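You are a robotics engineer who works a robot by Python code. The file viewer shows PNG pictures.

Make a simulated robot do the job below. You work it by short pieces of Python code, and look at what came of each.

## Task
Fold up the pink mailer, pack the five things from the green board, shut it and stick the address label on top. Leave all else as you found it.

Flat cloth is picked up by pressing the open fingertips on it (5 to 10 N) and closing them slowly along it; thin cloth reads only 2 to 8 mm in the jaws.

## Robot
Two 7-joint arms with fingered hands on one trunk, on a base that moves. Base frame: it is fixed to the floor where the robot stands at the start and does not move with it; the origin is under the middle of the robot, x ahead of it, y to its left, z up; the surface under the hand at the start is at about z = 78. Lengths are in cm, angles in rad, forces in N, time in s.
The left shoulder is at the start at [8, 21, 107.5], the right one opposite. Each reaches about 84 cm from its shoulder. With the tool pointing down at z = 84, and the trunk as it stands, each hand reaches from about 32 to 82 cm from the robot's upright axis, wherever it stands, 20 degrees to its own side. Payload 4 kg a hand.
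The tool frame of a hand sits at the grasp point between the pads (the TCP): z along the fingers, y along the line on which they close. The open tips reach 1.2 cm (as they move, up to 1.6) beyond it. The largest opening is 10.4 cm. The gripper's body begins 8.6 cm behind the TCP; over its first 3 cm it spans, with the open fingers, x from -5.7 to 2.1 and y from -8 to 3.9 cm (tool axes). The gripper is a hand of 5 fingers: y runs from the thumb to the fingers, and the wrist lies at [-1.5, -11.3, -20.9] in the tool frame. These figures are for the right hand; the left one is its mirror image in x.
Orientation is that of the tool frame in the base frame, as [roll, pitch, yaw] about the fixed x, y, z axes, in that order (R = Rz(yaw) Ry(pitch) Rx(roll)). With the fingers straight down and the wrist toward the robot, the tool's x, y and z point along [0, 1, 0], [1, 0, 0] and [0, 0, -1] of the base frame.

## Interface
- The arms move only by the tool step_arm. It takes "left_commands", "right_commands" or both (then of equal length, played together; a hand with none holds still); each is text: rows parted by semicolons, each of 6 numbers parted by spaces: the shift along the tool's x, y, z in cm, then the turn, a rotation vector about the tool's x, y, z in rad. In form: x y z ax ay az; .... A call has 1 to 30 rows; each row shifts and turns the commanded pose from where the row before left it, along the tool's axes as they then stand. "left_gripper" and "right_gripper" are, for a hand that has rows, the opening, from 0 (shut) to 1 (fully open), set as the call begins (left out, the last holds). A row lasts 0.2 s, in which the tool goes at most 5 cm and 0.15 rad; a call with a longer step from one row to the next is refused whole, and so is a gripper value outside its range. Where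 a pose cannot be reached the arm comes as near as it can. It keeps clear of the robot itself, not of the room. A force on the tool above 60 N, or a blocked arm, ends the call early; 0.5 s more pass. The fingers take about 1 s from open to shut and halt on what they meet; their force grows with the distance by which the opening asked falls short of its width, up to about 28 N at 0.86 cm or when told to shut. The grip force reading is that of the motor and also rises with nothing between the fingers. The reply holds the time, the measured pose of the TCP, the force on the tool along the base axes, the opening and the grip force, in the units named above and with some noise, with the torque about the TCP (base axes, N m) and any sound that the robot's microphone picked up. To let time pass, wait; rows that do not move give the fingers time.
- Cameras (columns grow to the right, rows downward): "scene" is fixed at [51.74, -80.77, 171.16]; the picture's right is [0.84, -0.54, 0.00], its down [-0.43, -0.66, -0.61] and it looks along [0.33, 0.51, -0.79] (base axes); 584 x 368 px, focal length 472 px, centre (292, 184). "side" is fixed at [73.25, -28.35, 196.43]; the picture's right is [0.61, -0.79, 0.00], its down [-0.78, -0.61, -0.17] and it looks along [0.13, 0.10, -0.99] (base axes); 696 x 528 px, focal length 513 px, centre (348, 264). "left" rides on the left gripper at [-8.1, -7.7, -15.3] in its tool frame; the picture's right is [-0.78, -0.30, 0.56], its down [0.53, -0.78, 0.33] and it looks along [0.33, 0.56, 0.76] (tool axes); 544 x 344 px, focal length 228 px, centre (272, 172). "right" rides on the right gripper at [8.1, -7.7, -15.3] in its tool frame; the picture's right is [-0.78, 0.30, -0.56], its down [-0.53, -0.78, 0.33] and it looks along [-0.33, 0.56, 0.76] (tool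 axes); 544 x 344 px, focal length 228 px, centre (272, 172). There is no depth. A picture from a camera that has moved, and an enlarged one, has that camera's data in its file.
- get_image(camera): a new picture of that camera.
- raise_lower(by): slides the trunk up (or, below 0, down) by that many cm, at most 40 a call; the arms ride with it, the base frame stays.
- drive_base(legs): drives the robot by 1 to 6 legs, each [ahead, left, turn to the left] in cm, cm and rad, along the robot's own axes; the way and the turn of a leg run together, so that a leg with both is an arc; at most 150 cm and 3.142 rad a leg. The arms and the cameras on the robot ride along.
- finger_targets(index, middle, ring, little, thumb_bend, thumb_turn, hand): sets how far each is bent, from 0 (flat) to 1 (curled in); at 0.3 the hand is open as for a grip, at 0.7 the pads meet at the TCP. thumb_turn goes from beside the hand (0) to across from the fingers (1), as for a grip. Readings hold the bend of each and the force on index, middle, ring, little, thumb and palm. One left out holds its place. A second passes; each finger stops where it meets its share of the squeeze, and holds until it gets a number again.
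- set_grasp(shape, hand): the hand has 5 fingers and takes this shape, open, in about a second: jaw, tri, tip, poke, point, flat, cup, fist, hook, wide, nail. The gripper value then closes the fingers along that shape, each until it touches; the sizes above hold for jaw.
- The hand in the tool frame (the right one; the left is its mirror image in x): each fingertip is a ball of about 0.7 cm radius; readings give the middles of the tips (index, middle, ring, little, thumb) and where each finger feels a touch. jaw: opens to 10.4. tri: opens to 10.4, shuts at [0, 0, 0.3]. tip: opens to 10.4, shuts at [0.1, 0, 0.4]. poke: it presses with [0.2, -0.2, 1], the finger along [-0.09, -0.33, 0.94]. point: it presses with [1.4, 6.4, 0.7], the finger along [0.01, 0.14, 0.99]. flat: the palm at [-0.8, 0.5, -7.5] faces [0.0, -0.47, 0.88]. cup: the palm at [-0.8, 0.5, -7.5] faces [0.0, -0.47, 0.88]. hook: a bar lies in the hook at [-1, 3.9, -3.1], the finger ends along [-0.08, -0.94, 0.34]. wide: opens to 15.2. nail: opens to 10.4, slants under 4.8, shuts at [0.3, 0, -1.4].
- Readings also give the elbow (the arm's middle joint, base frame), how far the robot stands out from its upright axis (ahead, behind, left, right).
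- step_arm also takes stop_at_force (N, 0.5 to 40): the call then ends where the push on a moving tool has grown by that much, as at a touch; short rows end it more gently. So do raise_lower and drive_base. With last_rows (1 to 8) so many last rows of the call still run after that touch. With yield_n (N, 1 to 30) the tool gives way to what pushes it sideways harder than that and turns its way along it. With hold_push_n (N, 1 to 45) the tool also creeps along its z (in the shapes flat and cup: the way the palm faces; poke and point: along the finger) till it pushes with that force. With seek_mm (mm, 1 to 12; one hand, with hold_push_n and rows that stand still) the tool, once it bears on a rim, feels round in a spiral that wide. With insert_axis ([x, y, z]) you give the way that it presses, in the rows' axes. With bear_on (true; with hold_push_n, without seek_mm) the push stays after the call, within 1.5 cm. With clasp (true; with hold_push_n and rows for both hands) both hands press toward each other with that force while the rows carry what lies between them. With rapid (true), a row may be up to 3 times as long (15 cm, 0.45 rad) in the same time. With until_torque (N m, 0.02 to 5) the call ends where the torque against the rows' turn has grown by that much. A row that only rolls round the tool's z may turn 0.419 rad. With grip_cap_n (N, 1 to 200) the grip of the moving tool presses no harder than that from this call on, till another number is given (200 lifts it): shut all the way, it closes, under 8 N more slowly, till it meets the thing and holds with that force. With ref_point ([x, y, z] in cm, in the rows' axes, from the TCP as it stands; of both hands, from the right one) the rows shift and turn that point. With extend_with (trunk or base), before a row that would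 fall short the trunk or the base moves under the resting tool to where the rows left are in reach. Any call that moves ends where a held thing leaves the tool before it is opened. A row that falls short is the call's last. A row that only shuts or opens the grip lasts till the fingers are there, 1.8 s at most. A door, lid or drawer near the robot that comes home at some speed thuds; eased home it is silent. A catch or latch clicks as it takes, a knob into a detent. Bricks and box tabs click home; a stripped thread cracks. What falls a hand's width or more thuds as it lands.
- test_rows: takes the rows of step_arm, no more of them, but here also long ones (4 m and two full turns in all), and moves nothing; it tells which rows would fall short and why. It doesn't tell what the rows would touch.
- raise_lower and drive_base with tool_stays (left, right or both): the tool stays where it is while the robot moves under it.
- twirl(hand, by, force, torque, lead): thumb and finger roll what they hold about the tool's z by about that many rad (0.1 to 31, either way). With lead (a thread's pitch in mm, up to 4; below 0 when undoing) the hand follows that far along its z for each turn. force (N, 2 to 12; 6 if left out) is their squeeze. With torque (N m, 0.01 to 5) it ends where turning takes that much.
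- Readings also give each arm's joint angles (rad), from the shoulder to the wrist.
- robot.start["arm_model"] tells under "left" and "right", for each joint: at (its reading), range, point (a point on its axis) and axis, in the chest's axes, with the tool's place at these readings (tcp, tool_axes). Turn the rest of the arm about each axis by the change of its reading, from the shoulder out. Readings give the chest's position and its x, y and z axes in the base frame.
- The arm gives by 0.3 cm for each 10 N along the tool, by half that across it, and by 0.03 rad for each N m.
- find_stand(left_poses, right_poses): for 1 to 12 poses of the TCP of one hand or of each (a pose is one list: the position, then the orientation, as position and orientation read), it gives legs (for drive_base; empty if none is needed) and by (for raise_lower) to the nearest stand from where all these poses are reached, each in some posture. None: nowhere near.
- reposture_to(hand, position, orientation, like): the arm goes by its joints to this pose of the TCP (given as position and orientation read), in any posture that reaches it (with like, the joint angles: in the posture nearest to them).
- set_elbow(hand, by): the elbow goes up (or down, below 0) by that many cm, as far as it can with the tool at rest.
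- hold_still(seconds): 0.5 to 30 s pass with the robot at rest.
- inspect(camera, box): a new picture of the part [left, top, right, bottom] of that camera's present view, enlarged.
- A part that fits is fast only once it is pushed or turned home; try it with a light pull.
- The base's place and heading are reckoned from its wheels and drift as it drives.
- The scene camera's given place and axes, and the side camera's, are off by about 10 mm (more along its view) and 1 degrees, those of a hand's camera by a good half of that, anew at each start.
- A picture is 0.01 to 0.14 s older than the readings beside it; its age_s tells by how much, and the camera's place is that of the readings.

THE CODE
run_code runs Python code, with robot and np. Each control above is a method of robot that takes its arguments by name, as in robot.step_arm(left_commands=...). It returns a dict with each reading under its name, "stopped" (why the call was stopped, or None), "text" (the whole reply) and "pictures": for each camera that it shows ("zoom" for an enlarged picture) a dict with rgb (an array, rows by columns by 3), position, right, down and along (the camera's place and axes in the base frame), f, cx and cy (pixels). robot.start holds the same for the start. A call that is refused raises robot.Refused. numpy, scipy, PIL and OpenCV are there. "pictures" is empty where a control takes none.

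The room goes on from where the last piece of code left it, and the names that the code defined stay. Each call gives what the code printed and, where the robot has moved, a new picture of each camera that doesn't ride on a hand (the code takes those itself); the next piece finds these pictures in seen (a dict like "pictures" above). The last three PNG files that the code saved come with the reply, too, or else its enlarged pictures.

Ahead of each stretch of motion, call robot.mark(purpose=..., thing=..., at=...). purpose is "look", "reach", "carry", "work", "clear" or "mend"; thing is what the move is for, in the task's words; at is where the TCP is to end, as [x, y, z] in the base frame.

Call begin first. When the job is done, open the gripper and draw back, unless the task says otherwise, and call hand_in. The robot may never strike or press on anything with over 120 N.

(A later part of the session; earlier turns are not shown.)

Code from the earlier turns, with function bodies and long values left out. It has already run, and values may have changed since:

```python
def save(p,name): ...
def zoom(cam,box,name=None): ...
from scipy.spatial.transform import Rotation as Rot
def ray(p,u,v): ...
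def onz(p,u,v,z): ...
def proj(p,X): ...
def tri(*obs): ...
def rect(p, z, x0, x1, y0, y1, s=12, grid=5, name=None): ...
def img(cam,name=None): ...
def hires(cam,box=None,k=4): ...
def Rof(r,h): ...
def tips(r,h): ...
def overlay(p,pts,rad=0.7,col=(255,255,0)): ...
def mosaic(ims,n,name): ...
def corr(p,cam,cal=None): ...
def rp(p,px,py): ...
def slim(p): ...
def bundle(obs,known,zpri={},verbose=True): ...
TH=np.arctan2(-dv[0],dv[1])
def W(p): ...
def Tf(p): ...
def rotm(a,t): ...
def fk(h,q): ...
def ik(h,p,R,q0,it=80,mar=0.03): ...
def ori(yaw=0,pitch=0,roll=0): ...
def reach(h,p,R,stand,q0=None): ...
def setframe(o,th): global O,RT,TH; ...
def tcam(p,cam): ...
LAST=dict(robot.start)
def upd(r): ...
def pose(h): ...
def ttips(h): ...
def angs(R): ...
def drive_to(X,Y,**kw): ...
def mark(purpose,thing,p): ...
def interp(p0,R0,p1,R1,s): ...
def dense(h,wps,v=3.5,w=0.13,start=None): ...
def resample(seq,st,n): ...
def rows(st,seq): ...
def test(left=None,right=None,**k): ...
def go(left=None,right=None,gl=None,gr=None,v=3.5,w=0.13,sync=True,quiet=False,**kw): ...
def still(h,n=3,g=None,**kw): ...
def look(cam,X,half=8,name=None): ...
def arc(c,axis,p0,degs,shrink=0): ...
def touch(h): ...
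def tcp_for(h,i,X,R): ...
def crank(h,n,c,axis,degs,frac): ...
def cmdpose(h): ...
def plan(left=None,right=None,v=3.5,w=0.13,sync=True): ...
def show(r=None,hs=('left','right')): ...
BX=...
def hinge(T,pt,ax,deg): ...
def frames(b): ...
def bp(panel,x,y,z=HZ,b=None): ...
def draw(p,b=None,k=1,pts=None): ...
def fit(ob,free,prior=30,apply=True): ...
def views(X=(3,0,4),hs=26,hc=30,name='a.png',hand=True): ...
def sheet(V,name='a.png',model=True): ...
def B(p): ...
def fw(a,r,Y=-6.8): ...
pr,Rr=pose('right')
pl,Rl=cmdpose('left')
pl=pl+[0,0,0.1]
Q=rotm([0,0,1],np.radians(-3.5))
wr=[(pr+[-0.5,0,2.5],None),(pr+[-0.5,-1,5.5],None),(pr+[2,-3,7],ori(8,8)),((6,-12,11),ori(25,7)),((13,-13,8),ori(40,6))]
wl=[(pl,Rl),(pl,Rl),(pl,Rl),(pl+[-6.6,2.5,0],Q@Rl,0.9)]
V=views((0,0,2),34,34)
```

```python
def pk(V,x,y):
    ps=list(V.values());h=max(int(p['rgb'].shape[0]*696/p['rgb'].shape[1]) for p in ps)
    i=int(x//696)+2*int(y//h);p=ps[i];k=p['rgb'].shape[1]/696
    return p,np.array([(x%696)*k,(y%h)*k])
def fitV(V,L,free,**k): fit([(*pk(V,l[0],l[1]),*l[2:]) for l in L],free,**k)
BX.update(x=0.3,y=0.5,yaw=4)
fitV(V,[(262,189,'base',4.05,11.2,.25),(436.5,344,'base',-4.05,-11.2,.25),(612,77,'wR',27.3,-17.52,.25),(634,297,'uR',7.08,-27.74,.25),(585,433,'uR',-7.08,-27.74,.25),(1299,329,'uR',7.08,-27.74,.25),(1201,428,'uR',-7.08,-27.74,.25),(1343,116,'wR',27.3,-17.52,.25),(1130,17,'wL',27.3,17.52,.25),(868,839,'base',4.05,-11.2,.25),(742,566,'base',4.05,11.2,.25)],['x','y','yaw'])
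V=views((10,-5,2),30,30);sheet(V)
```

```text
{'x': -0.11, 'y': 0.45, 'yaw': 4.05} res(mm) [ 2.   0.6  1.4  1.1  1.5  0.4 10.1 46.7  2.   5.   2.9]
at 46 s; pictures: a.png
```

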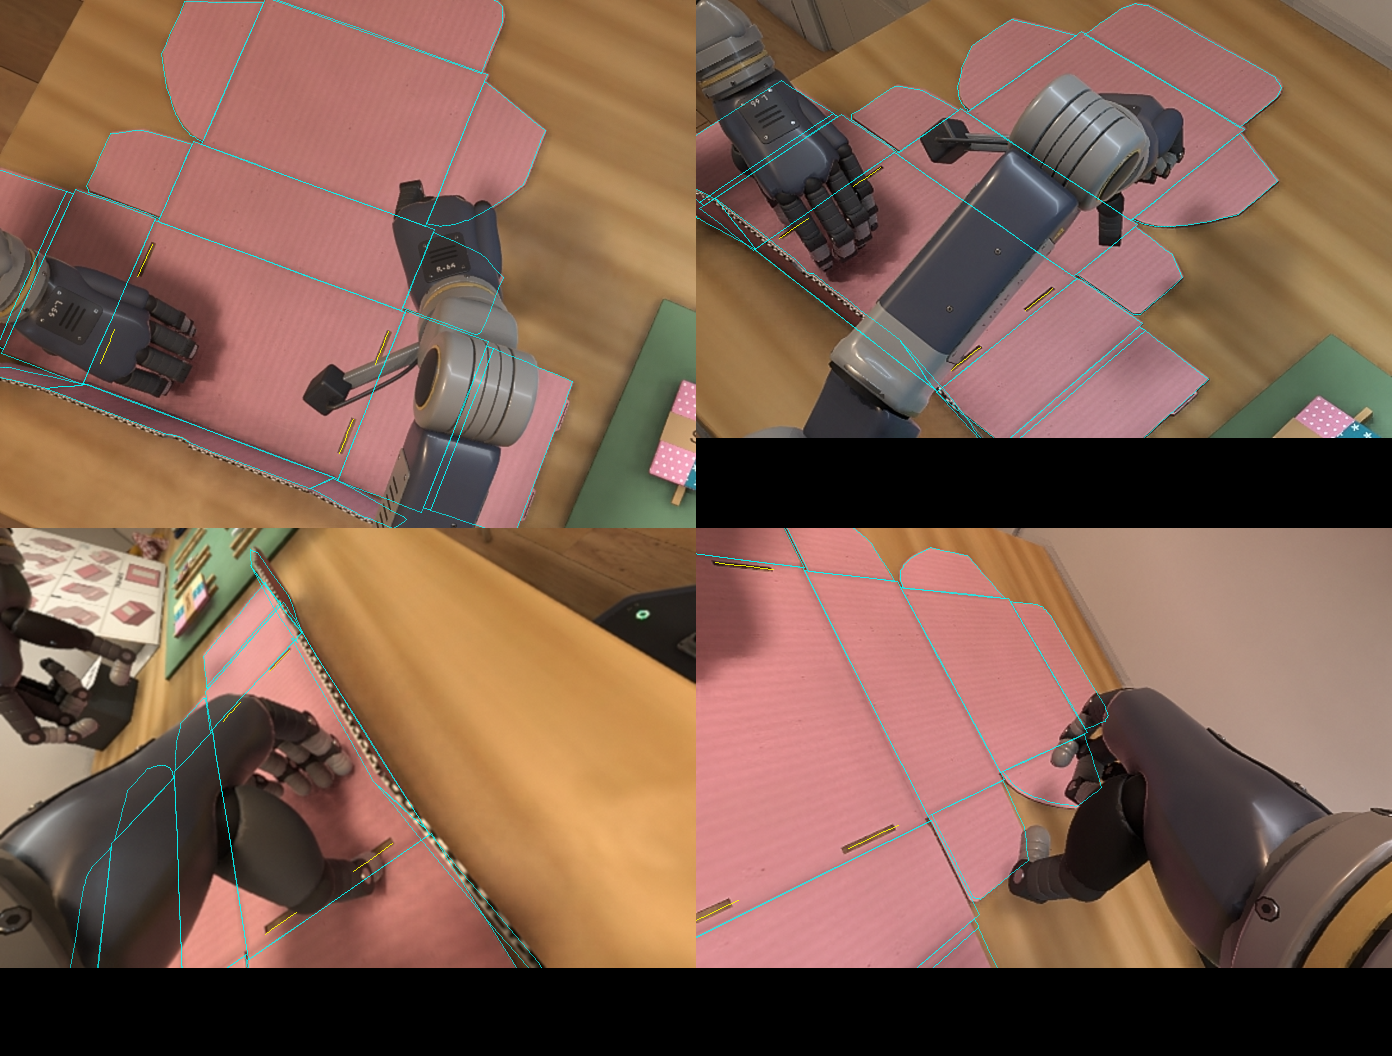

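```python
def chk(h,L,stand=None,q0=None):
    c=Tf(LAST['chest position']) if stand is None else np.array(stand,float);q=np.array(LAST[h+'_joint angles']) if q0 is None else q0
    for n,p,R in L:
        q,e,m,pts=reach(h,p,R,c,q);print(h,n,'err %.1f margin %.2f'%(e,m),'elb',pts[3].round(),'wr',pts[5].round(),q.round(2))
print(Tf(LAST['chest position']))
ft=np.array([0.8,10.6,-1.9])
def fl(X,R): return np.array(X)-R@ft
st=(-38,-0.3,39.4)
chk('right',[('hook',(17.8,-11.5,-0.4),ori(94,4)),('crank',(17.8,-9,3.5),ori(94,-5)),('spat0',fl((21,-19,1.2),ori(80,20)),ori(80,20)),('spat1',fl((18,-8,3),ori(90,22)),ori(90,22)),('spat2',fl((9,-8,8.5),ori(94,15)),ori(94,15)),('spat3',fl((2,-8,6.5),ori(94,10)),ori(94,10)),('front ear',(-9,-16,4),ori(45,10)),('side',(0,-25,0),ori(54,5)),('side in',(0,-9,3),ori(94,0))],st)
chk('left',[('flap',(-1.8,24,1.4),ori(-11)),('front ear',(-10,16,4),ori(-45,10)),('side',(0,25,0),ori(-86,5)),('in',(0,5,1.4),ori(-86))],st)
```

```text
[-47.4   -0.09  39.4 ]
right hook err 0.0 margin 0.59 elb [ -9. -31.  21.] wr [ 20. -24.  20.] [ 0.37  0.94 -0.91  0.76  1.41 -1.42 -1.53]
right crank err 0.0 margin 0.65 elb [ -6. -33.  25.] wr [ 20. -18.  25.] [ 0.37  1.09 -1.19  0.9   1.5  -1.36 -1.27]
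right spat0 err 1.8 margin 0.03 elb [ -8. -34.  23.] wr [ 17. -45.  12.] [ 0.49  1.07 -0.48  0.06  1.4  -1.52 -2.09]
right spat1 err 0.0 margin 0.21 elb [ -8. -30.  22.] wr [ 20. -35.  12.] [ 0.34  0.99 -0.53  0.24  1.46 -1.55 -1.99]
right spat2 err 0.0 margin 0.53 elb [-16. -40.  21.] wr [ 13. -34.  21.] [ 0.85  0.92 -1.24  1.12  1.76 -1.48 -1.54]
right spat3 err 0.0 margin 0.60 elb [-22. -43.  20.] wr [  6. -33.  21.] [ 1.13  0.88 -1.48  1.46  1.68 -1.4  -1.41]
right front ear err 0.0 margin 0.08 elb [-32. -51.  36.] wr [-18. -28.  23.] [ 1.58  1.39 -2.49  2.28  0.21 -0.31  0.68]
right side err 0.0 margin 0.21 elb [-24. -51.  40.] wr [ -7. -36.  20.] [ 1.3   1.54 -2.36  1.79 -0.71  0.25  1.79]
right side in err 0.0 margin 0.79 elb [-16. -44.  26.] wr [  2. -20.  24.] [ 0.93  1.11 -1.78  1.72 -1.55  1.02  2.2 ]
left flap err 0.0 margin 0.44 elb [-38.  15.  11.] wr [-13.  28.  22.] [ 0.69 -0.24 -0.27  2.13  0.31 -1.37 -0.62]
left front ear err 0.0 margin 0.28 elb [-48.  22.  15.] wr [-19.  28.  23.] [-0.1  -0.57  0.42  2.29  0.92 -1.31 -1.03]
left side err 0.0 margin 0.44 elb [-29.  43.  19.] wr [ 1. 38. 20.] [ 1.43  0.83 -1.57  1.53  1.56 -1.43 -1.45]
left in err 0.0 margin 0.78 elb [-20.  38.  17.] wr [ 1. 16. 22.] [ 0.92  0.73 -1.57  1.74  1.18 -1.23 -0.79]
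at 46 s; pictures: none, as the robot has not moved
```

```python
mark('reach','pink mailer back wall',pose('right')[0])
r=upd(robot.drive_base(legs=[[10,-2,0]],tool_stays='both'));show(r)
print(Tf(LAST['chest position']))
V=views((10,-5,2),30,30);sheet(V)
HR3=tcam(hires('right',k=2),'right');rect(HR3,0.25,-2,40,-24,26,s=24,grid=2,name='b.png');
```

```text
left t=49.0 [-5.09  8.61  1.37] ypr [-93.5   0.4   0.3] F [ 3.7  0.3 18.5] w 5.16 ff [7.1, 5.7, 0.0, 0.0, 5.9, 0.0] elb [-30.  21.   9.] touch [(0, array([-6.32,  5.17,  0.17])), (1, array([-4.46,  5.44,  0.12])), (4, array([-5.23, 12.45,  0.15]))]
right t=49.0 [ 12.48 -13.25   7.98] ypr [40.   6.   0.3] F [ 0.3 -0.7  0.7] w 4.26 ff [0.1, 0.0, 0.0, 0.1, 0.1, 0.1] elb [-22. -25.  10.] touch None
[-37.68  -2.05  39.6 ]
at 49 s; pictures: scene, side, a.png, b.png
```

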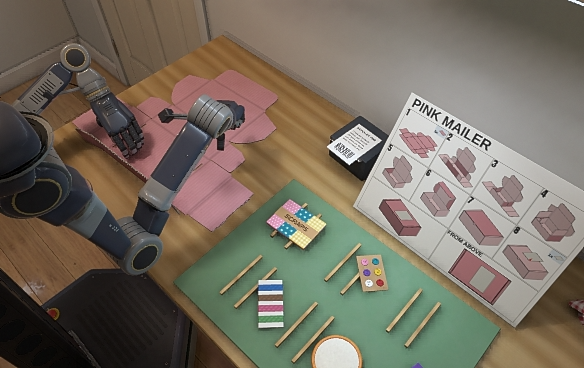

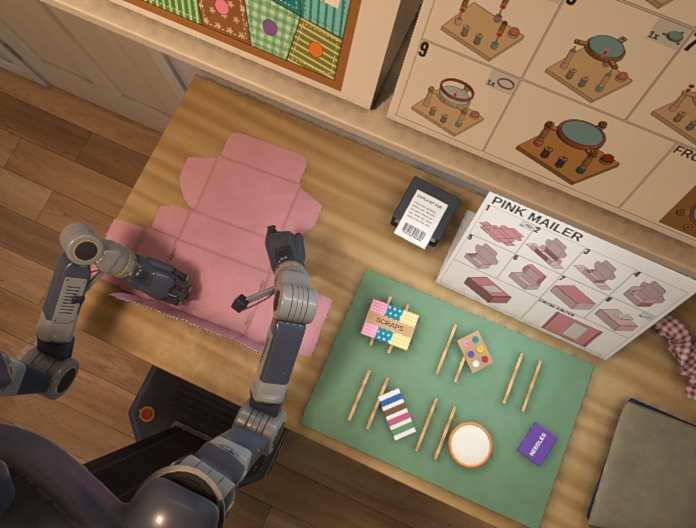

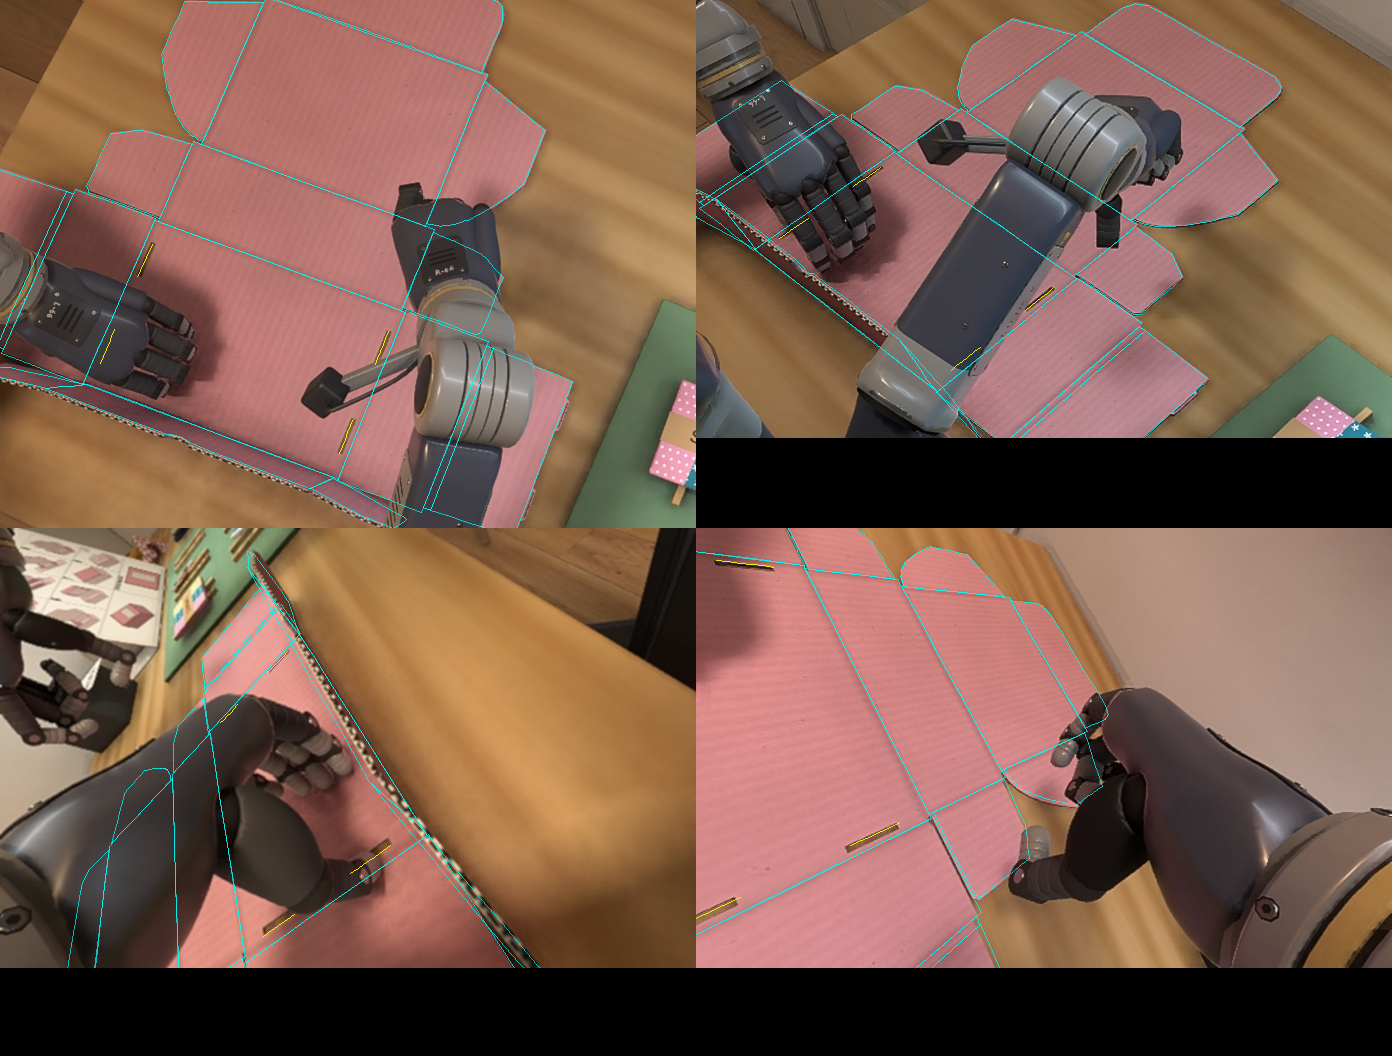

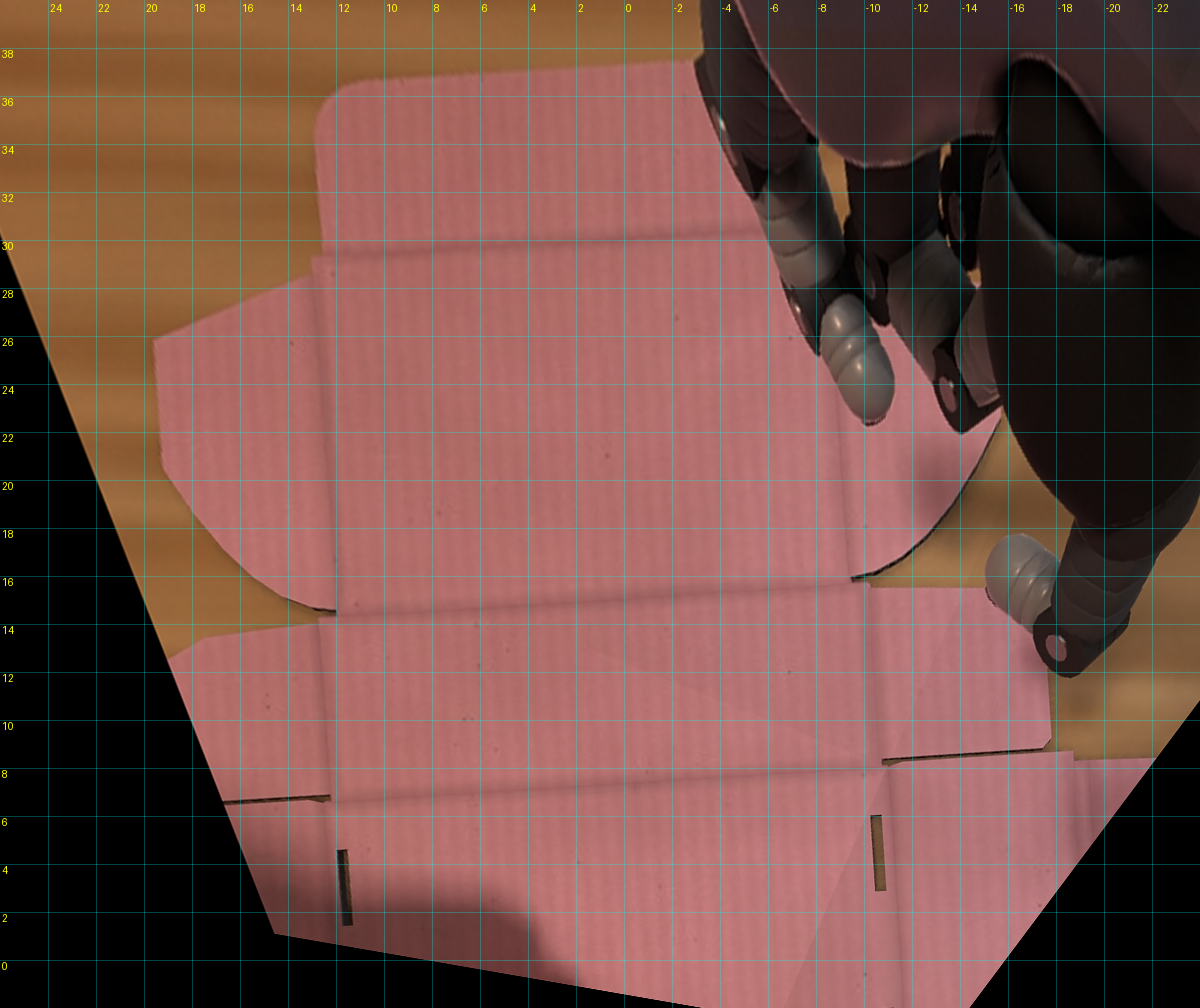

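```python
setframe(W([-0.17,-0.17,0]),TH)
def oB(yaw=0,pitch=0,roll=0): return ori(yaw+BX['yaw'],pitch,roll)
pl,Rl=pose('left')
wl=[(pl+[0.5,0.5,2.5],None),(B((-0.5,18,5)),oB(-55)),(B((0,23.5,3)),oB(-15)),(B((0,23.5,1.7)),None,0.7)]
Rh=oB(90,3);th=B((17.62,-15.65,0))
wr=[(tcp_for('right',4,th+[0,-0.5,4],Rh),Rh),(tcp_for('right',4,th+[0,0,1.4],Rh),Rh,1.3)]
mark('reach','pink mailer lid wing',wr[-1][0])
r=go(wl,wr,gl=1.0)
r=still('left',3,hold_push_n=24,bear_on=True);print(r['left_fingertips'],ttips('left'))
V={'a':look('right',th,6),'b':look('scene',th,10),'c':look('side',(0,22,0),16),'d':tcam(img('left'),'left')};sheet(V);print(ttips('right')[[0,4]],th)
```

```text
left t=53.1 [-1.79 23.75  2.62] ypr [-11.1  -0.3   0.1] F [ 0.  -0.3  1.1] w 9.88 ff [0.0, 0.0, 0.0, 0.1, 0.0, 0.0] elb [-34.  10.  11.] touch None
right t=53.1 [ 18.65 -10.86   0.23] ypr [94.   3.2  0.2] F [-0.6  0.1 -0.2] w 4.26 ff [0.0, 0.0, 0.1, 0.0, 0.0, 0.0] elb [ -9. -26.  18.] touch None
left t=54.2 [-1.66 23.69  1.32] ypr [-11.    1.    0.5] F [-3.3  0.1 11.7] w 9.78 ff [0.0, 10.8, 0.1, 0.1, 0.8, 0.0] elb [-35.   9.  12.] touch [(1, array([ 4.57, 23.25,  0.28])), (4, array([-7.63, 24.9 ,  0.38]))]
[[-0.62, 5.84, 0.28], [1.14, 5.92, 0.33], [2.8, 5.95, 0.01], [4.31, 5.67, -1.93], [-0.02, -6.0, 0.13]] [[ 3.96 21.96  1.14]
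 [ 4.38 23.67  1.1 ]
 [ 4.72 25.3   1.44]
 [ 4.69 26.82  3.39]
 [-7.55 24.81  1.08]]
[[ 18.17  -8.1    1.82]
 [ 18.55 -13.75   1.56]] [ 18.57 -13.92   0.  ]
at 54 s; pictures: scene, side, a.png
```

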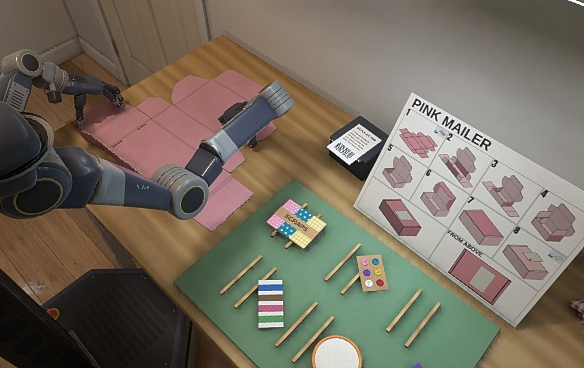

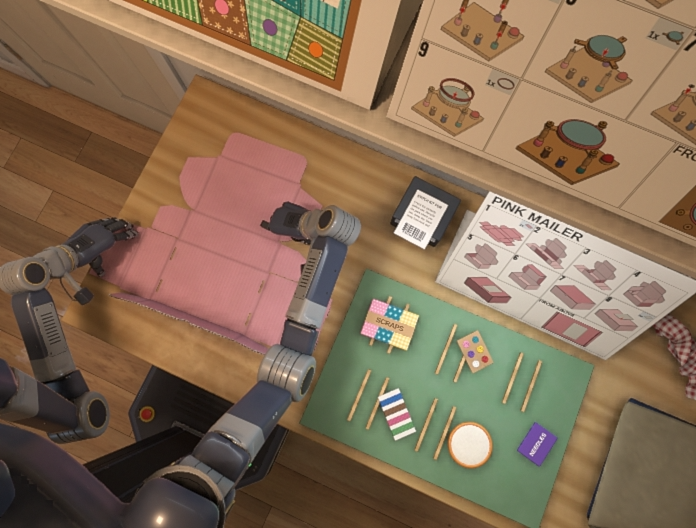

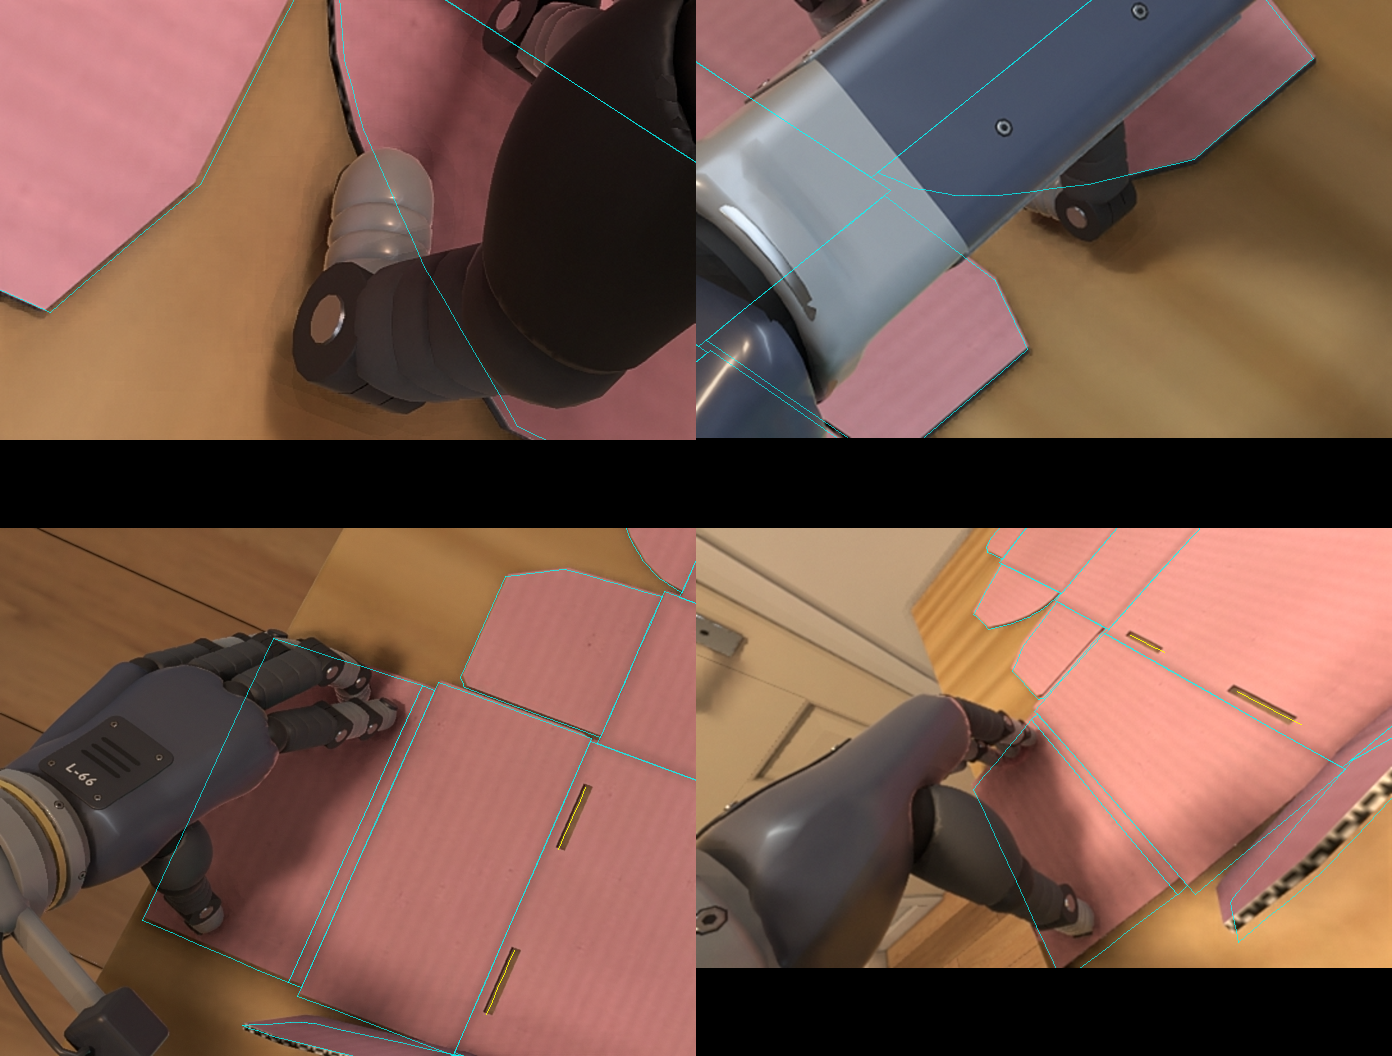

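```python
p,R=pose('right')
mark('work','pink mailer lid wing',p+[0,-0.4,-0.8])
r=go(right=[(p+[0,-0.4,-0.6],oB(90,2.8),0.4)],quiet=True)
r=still('right',3,hold_push_n=9);print(ttips('right')[[0,4]]);show(None,['left'])
```

```text
right t=57.1 [ 18.63 -11.27  -0.52] ypr [94.3  3.3 -0.5] F [0.6 0.4 8.9] w 4.29 ff [7.1, 0.0, 0.0, 0.0, 1.5, 0.1] elb [ -9. -26.  18.] touch [(0, array([17.94, -8.96,  0.33])), (4, array([ 19.06, -14.36,   0.01]))]
[[ 18.38  -8.53   1.16]
 [ 18.72 -14.24   0.72]]
left t=57.1 [-1.63 23.75  1.34] ypr [-11.2   2.    0.9] F [-4.9  1.  24.7] w 9.85 ff [0.0, 18.6, 0.0, 0.0, 5.6, 0.0] elb [-35.   9.  11.] touch [(1, array([ 4.65, 23.36,  0.35])), (4, array([-7.5 , 24.96,  0.39]))]
at 57 s; pictures: scene, side
```

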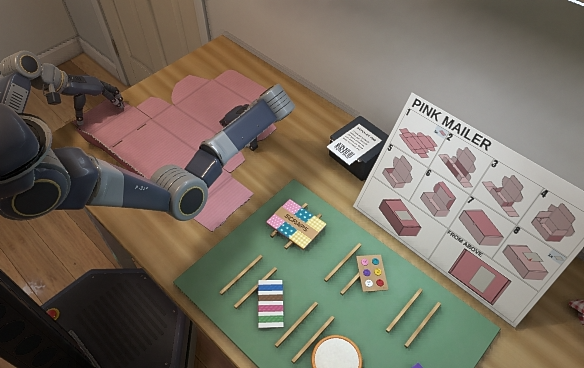

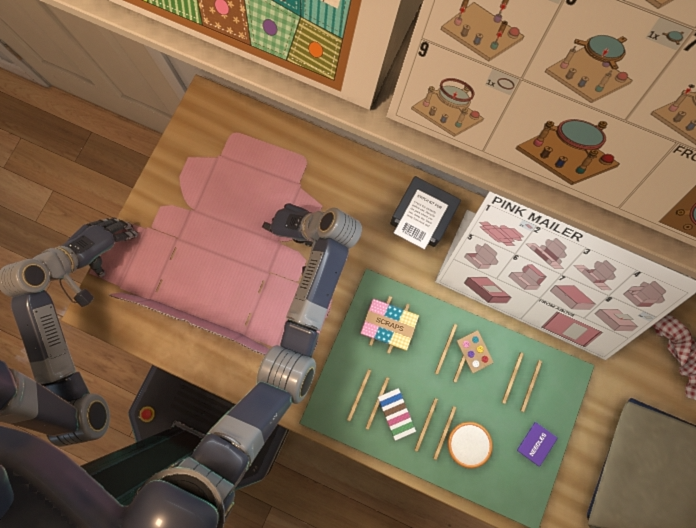

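```python
r=still('right',4,g=0.21,hold_push_n=9,grip_cap_n=9);print(ttips('right')[[0,4]],r['right_fingertips'],r['right_gripper_force'])
V={'a':look('right',th,6),'b':look('scene',th,10)};sheet(V)
```

```text
right t=58.6 [ 18.4  -11.36  -0.73] ypr [93.9  3.  -0.5] F [-0.3 -6.4  9.3] w 2.14 ff [5.6, 0.0, 0.0, 0.0, 9.1, 0.0] elb [ -9. -26.  18.] touch [(0, array([17.65, -9.74,  0.21])), (4, array([ 18.5 , -12.84,   0.03]))]
[[ 17.98 -10.06   0.96]
 [ 18.21 -13.21   0.74]] [[0.32, 1.41, -1.62], [-0.98, -0.34, -5.68], [-2.51, -0.63, -6.42], [-3.6, -0.7, -6.89], [0.3, -1.75, -1.57]] 6.0
at 59 s; pictures: scene, side, a.png
```

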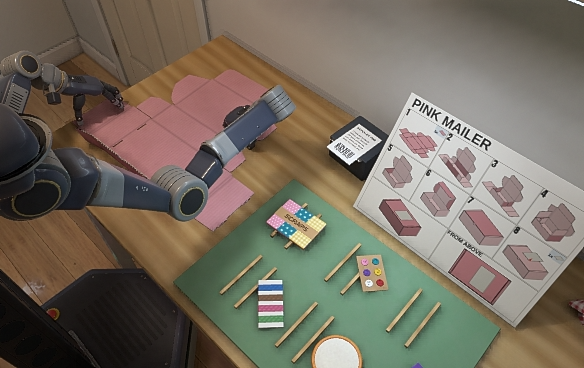

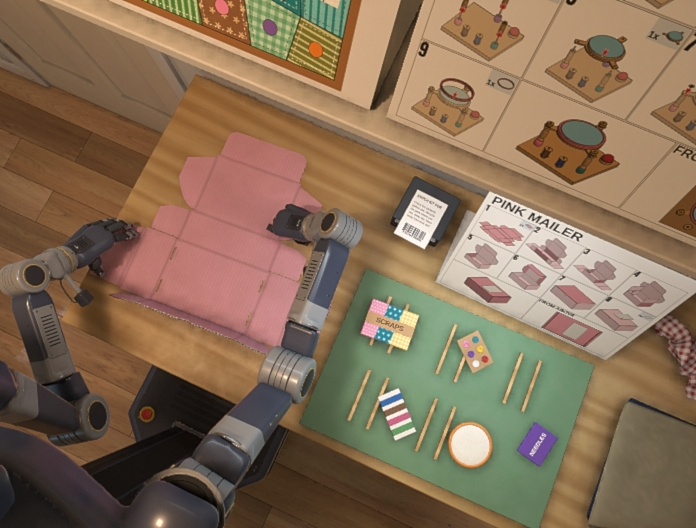

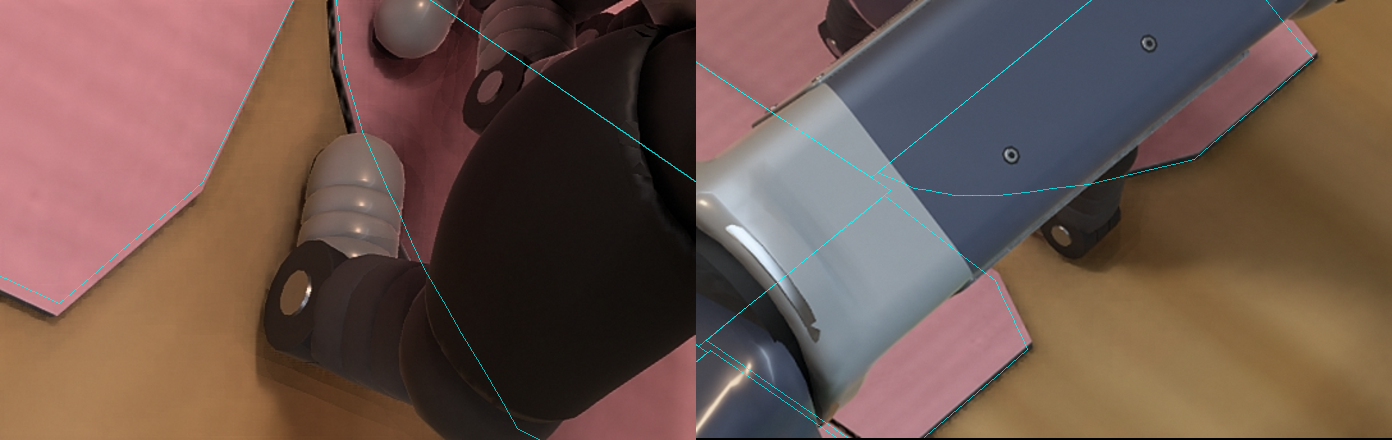

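```python
def crank(h,n,c,axis,degs,frac,shrink=0,base=None):
    p,R=cmdpose(h) if base is None else base;pts=arc(c,axis,n,degs,shrink);out=[]
    for q,a in zip(pts,degs):
        Q=rotm(np.array(axis,float),np.radians(a*frac));out.append((q+Q@(p-n),Q@R,5))
    return out
BX['x']+=0.03;BX['y']+=0.03
eX=B((1,0,0))-B((0,0,0));eY=B((0,1,0))-B((0,0,0))
n=np.array([18.55,-12.65,0.05]);p,R=pose('right')
wp=crank('right',n,B((17.6,-10.75,0.15)),-eX,[4,9,15,22],0.4,shrink=0.1,base=(p+[0,0.1,0],R))
mark('work','pink mailer lid wing',wp[-1][0])
r=go(right=wp);print(ttips('right')[[0,4]],wp[-1][0])
V={'a':look('right',th,6),'b':look('scene',th+[4,0,0],10)};sheet(V)
```

```text
STOPPED: stopped in row 4 (right hand): the held thing left the tool; the commanded pose is now the measured one
  > stopped in row 4 (right hand): the held thing left the tool; the commanded pose is now the measured one
right t=60.2 [ 18.52 -11.06  -0.17] ypr [94.  -4.  -0.2] F [ 0.1  0.8 -0.3] w 2.12 ff [0.0, 0.0, 0.0, 0.1, 0.0, 0.0] elb [ -9. -25.  18.] touch None
[[ 18.07  -9.22   1.15]
 [ 18.31 -12.87   1.46]] [ 18.39 -11.07   0.41]
at 60 s; pictures: scene, side, a.png
```

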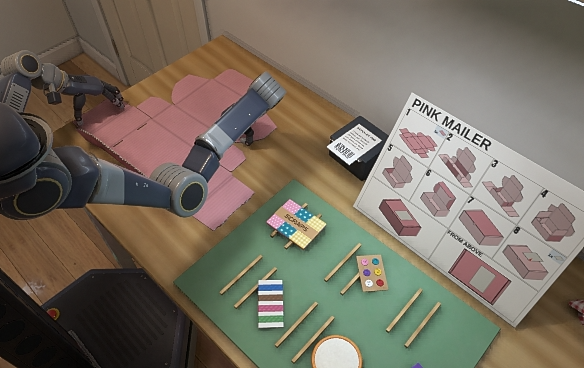

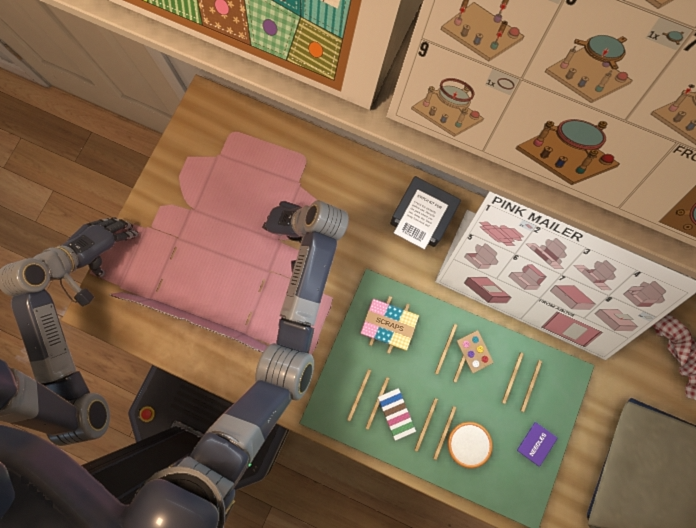

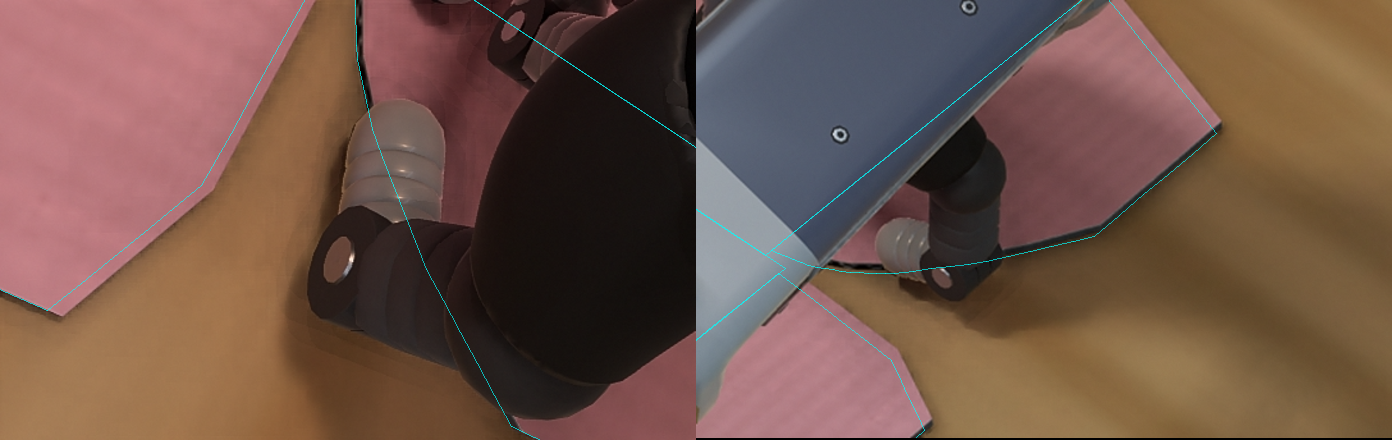

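```python
BX.update(x=0.05,y=0.48,yaw=4.45)
pl,Rl=pose('left');Ql=Rl@Rot.from_rotvec([0,0,0]).as_matrix()
# tip the left hand 1.5 deg toward its thumb
a=angs(Rl);d=Rot.from_matrix(Rl.T@ori(a[0],a[1]+1.5,a[2])).as_rotvec()
mark('work','pink mailer',pl)
r=upd(robot.step_arm(left_commands='0 0 0 %.4f %.4f %.4f; 0 0 0 0 0 0; 0 0 0 0 0 0'%tuple(d),hold_push_n=30,bear_on=True));show(r,['left'])
Rh=oB(50,5.5);th=B((23.0,-18.75,0));ft4=np.array([0.09,-2.9,-1.46])
p,R=pose('right')
wr=[(p+[0.5,-1,1.2],oB(85,2)),(th+[0,0,2]-Rh@ft4,Rh),(th+[0,0,0.95]-Rh@ft4,Rh,0.5)]
mark('mend','pink mailer lid wing',wr[-1][0])
r=go(right=wr,gr=0.40,grip_cap_n=200,quiet=True)
r=still('right',3,hold_push_n=2);print(ttips('right')[[0,4]],th)
V={'a':look('right',th,6),'b':look('scene',th,10)};sheet(V)
```

```text
left t=61.1 [-1.68 23.67  1.3 ] ypr [-10.9   2.    0.7] F [-3.6  0.5 30.3] w 9.53 ff [0.0, 16.1, 0.1, 0.0, 14.8, 0.0] elb [-35.   9.  12.] touch [(1, array([ 4.62, 23.3 ,  0.33])), (4, array([-8.22, 24.51,  0.37]))]
right t=64.6 [ 26.19 -13.89  -0.41] ypr [54.5  5.5  0.1] F [-0.6 -0.3  0.2] w 4.2 ff [0.0, 0.0, 0.1, 0.0, 0.1, 0.0] elb [-10. -26.  17.] touch None
[[ 27.57 -11.67   1.2 ]
 [ 24.45 -16.21   0.82]] [ 24.44 -16.43   0.  ]
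at 65 s; pictures: scene, side, a.png
```

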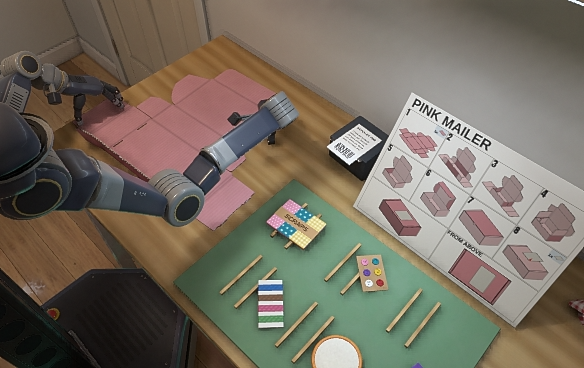

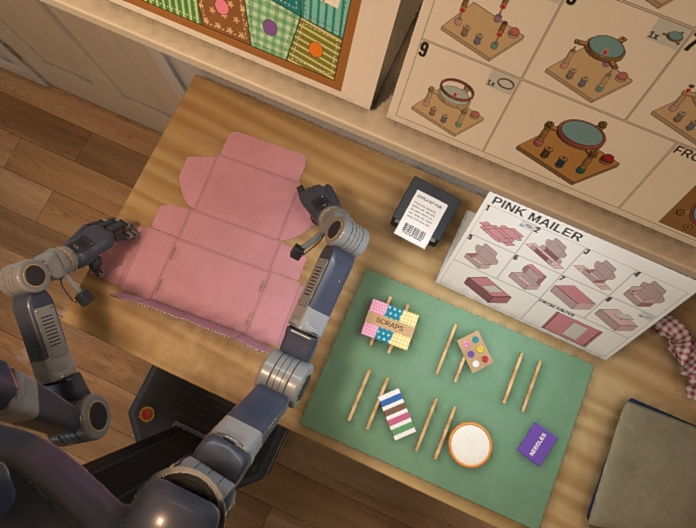

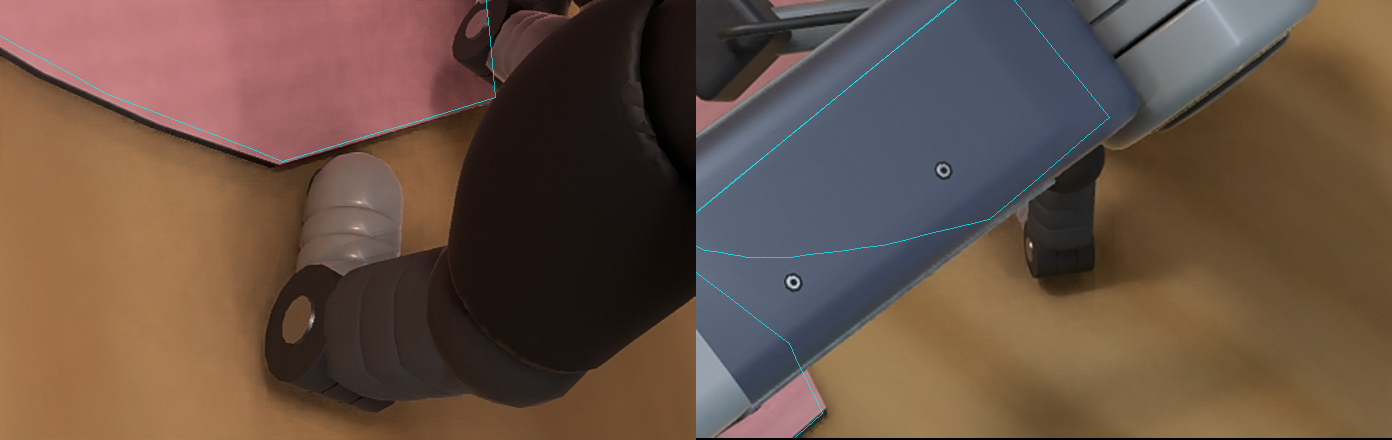

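```python
eX=B((1,0,0))-B((0,0,0));eY=B((0,1,0))-B((0,0,0))
p,R=pose('right');ax=R.T@eY;q=p+[0,0,-0.13]
mark('work','pink mailer lid wing',q+0.6*eY)
r=go(right=[(q,None),(q+0.15*eY,None)]+[(q+0.2*eY,None)]*5,hold_push_n=5,insert_axis=[float(v) for v in ax]);print(ttips('right')[[0,4]])
V={'a':look('right',th,6),'b':look('scene',th+[3,0,0],10)};sheet(V)
```

```text
right t=66.4 [ 26.3  -13.56  -0.43] ypr [54.5  5.4 -0.1] F [ 1.  -5.7  2.6] w 4.2 ff [0.0, 0.0, 0.0, 0.0, 7.4, 0.1] elb [-10. -25.  17.] touch [(4, array([ 24.43, -15.58,   0.04]))]
[[ 27.67 -11.33   1.17]
 [ 24.57 -16.05   0.85]]
at 67 s; pictures: scene, side, a.png
```

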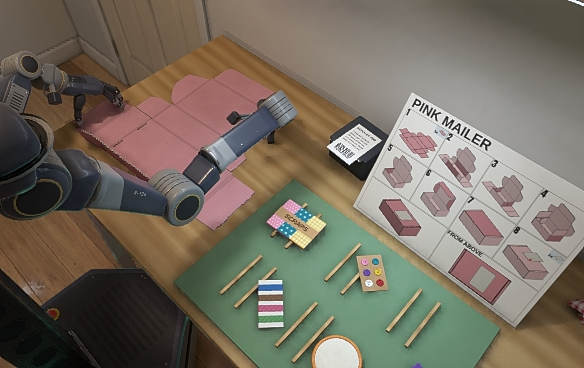

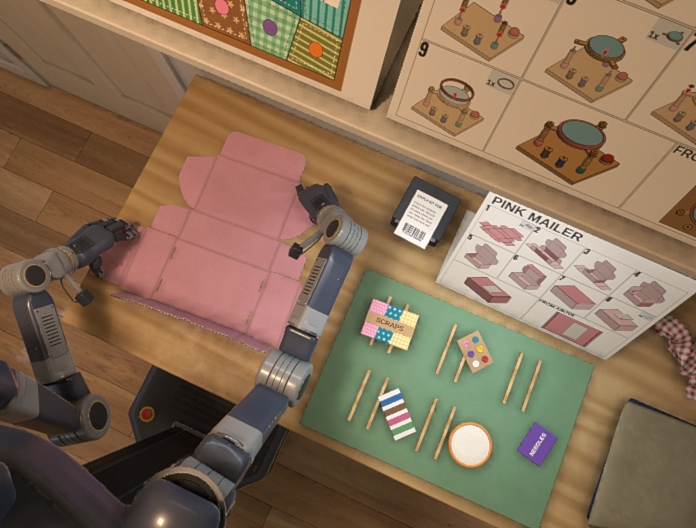

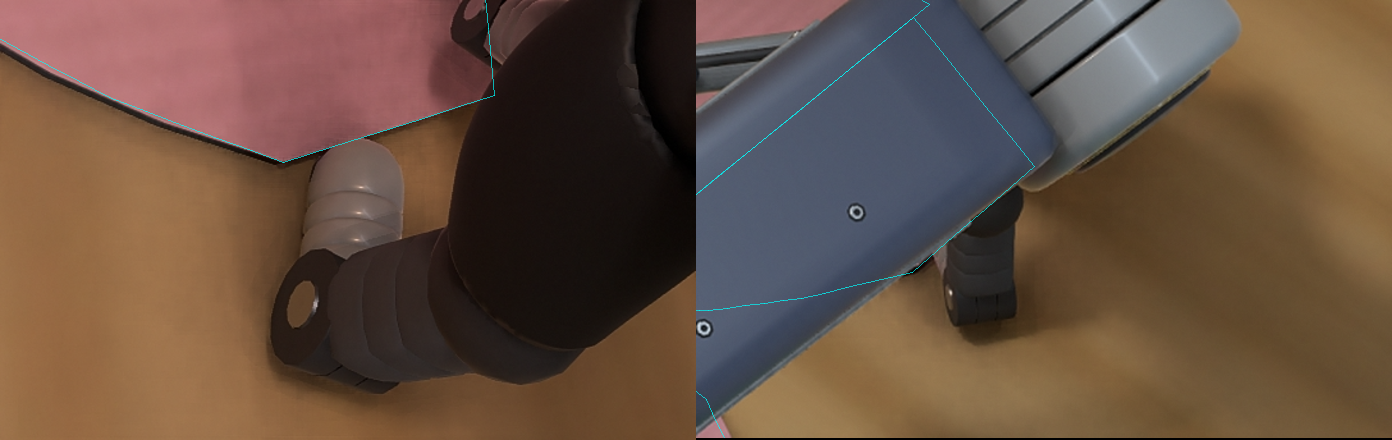

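```python
p,R=pose('right');n=ttips('right')[4]+0.75*eY+[0,0,-0.75];c=B((23,-10.75,0.15));c=c+eY*((n-c)@eY+6.77)
wp=crank('right',n,c,-eX,[1.5,3.5,7,12,17,22],0.5)
a=np.radians(5);ax=R.T@(eY*np.cos(a)-np.array([0,0,np.sin(a)]))
mark('work','pink mailer lid wing',wp[-1][0])
r=go(right=wp,hold_push_n=5.5,insert_axis=[float(v) for v in ax]);print(ttips('right')[[0,4]],wp[-1][0])
V={'a':look('right',th+[0,0,2],6),'b':look('side',th+[0,0,0],12)};sheet(V)
```

```text
right t=68.3 [ 26.18 -12.92   1.67] ypr [54.7 -2.8 -6.9] F [ 0.2 -0.4  0.2] w 4.2 ff [0.1, 0.0, 0.0, 0.1, 0.1, 0.0] elb [-10. -24.  17.] touch None
[[ 27.53 -10.44   2.86]
 [ 24.17 -14.75   3.36]] [ 26.26 -13.14   1.72]
at 68 s; pictures: scene, side, a.png
```

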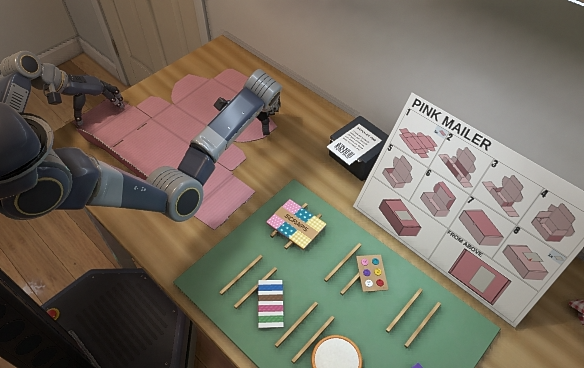

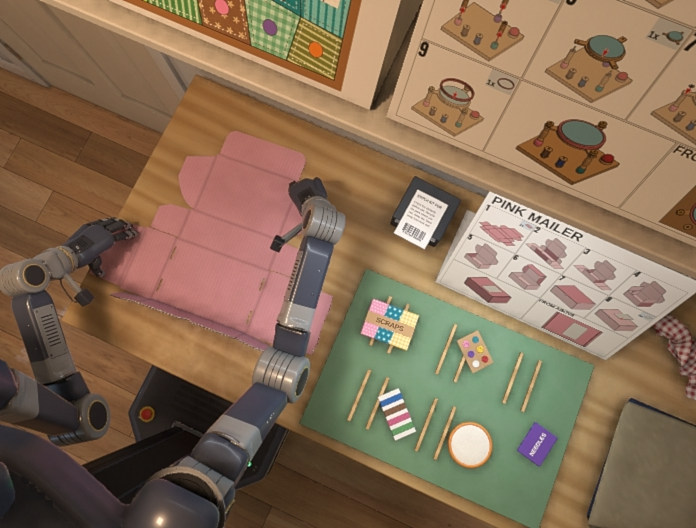

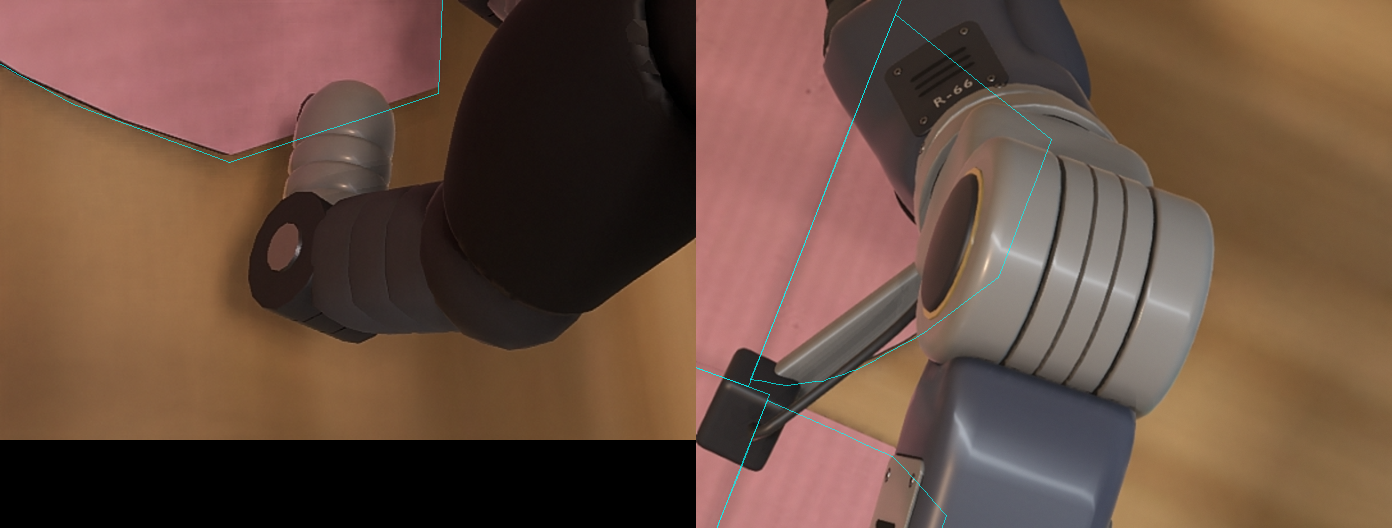

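```python
V={'a':look('scene',B((24,-17,0)),7),'b':look('scene',B((12,-20,0)),9),'c':look('right',B((20,-15,0)),7),'d':look('left',B((24,-15,0)),14)};sheet(V);sheet(V,'b.png',model=False)
```

```text
Traceback (most recent call last):
  File "code44", line 2, in <module>
    V={'a':look('scene',B((24,-17,0)),7),'b':look('scene',B((12,-20,0)),9),'c':look('right',B((20,-15,0)),7),'d':look('left',B((24,-15,0)),14)};sheet(V);sheet(V,'b.png',model=False)
                                                                                                                 ~~~~^^^^^^^^^^^^^^^^^^^^^^^^^
  File "code17", line 11, in look
    return tcam(zoom(cam,[int(round(v)) for v in bx],name),cam)
                ~~~~^^^^^^^^^^^^^^^^^^^^^^^^^^^^^^^^^^^^^^
  File "code2", line 3, in zoom
    r=robot.inspect(camera=cam,box=box); p=r['pictures']['zoom']
Refused: -65 is not a number from 0 to 344
at 71 s; pictures: 301_zoom.png, 302_zoom.png, 304_zoom.png
```

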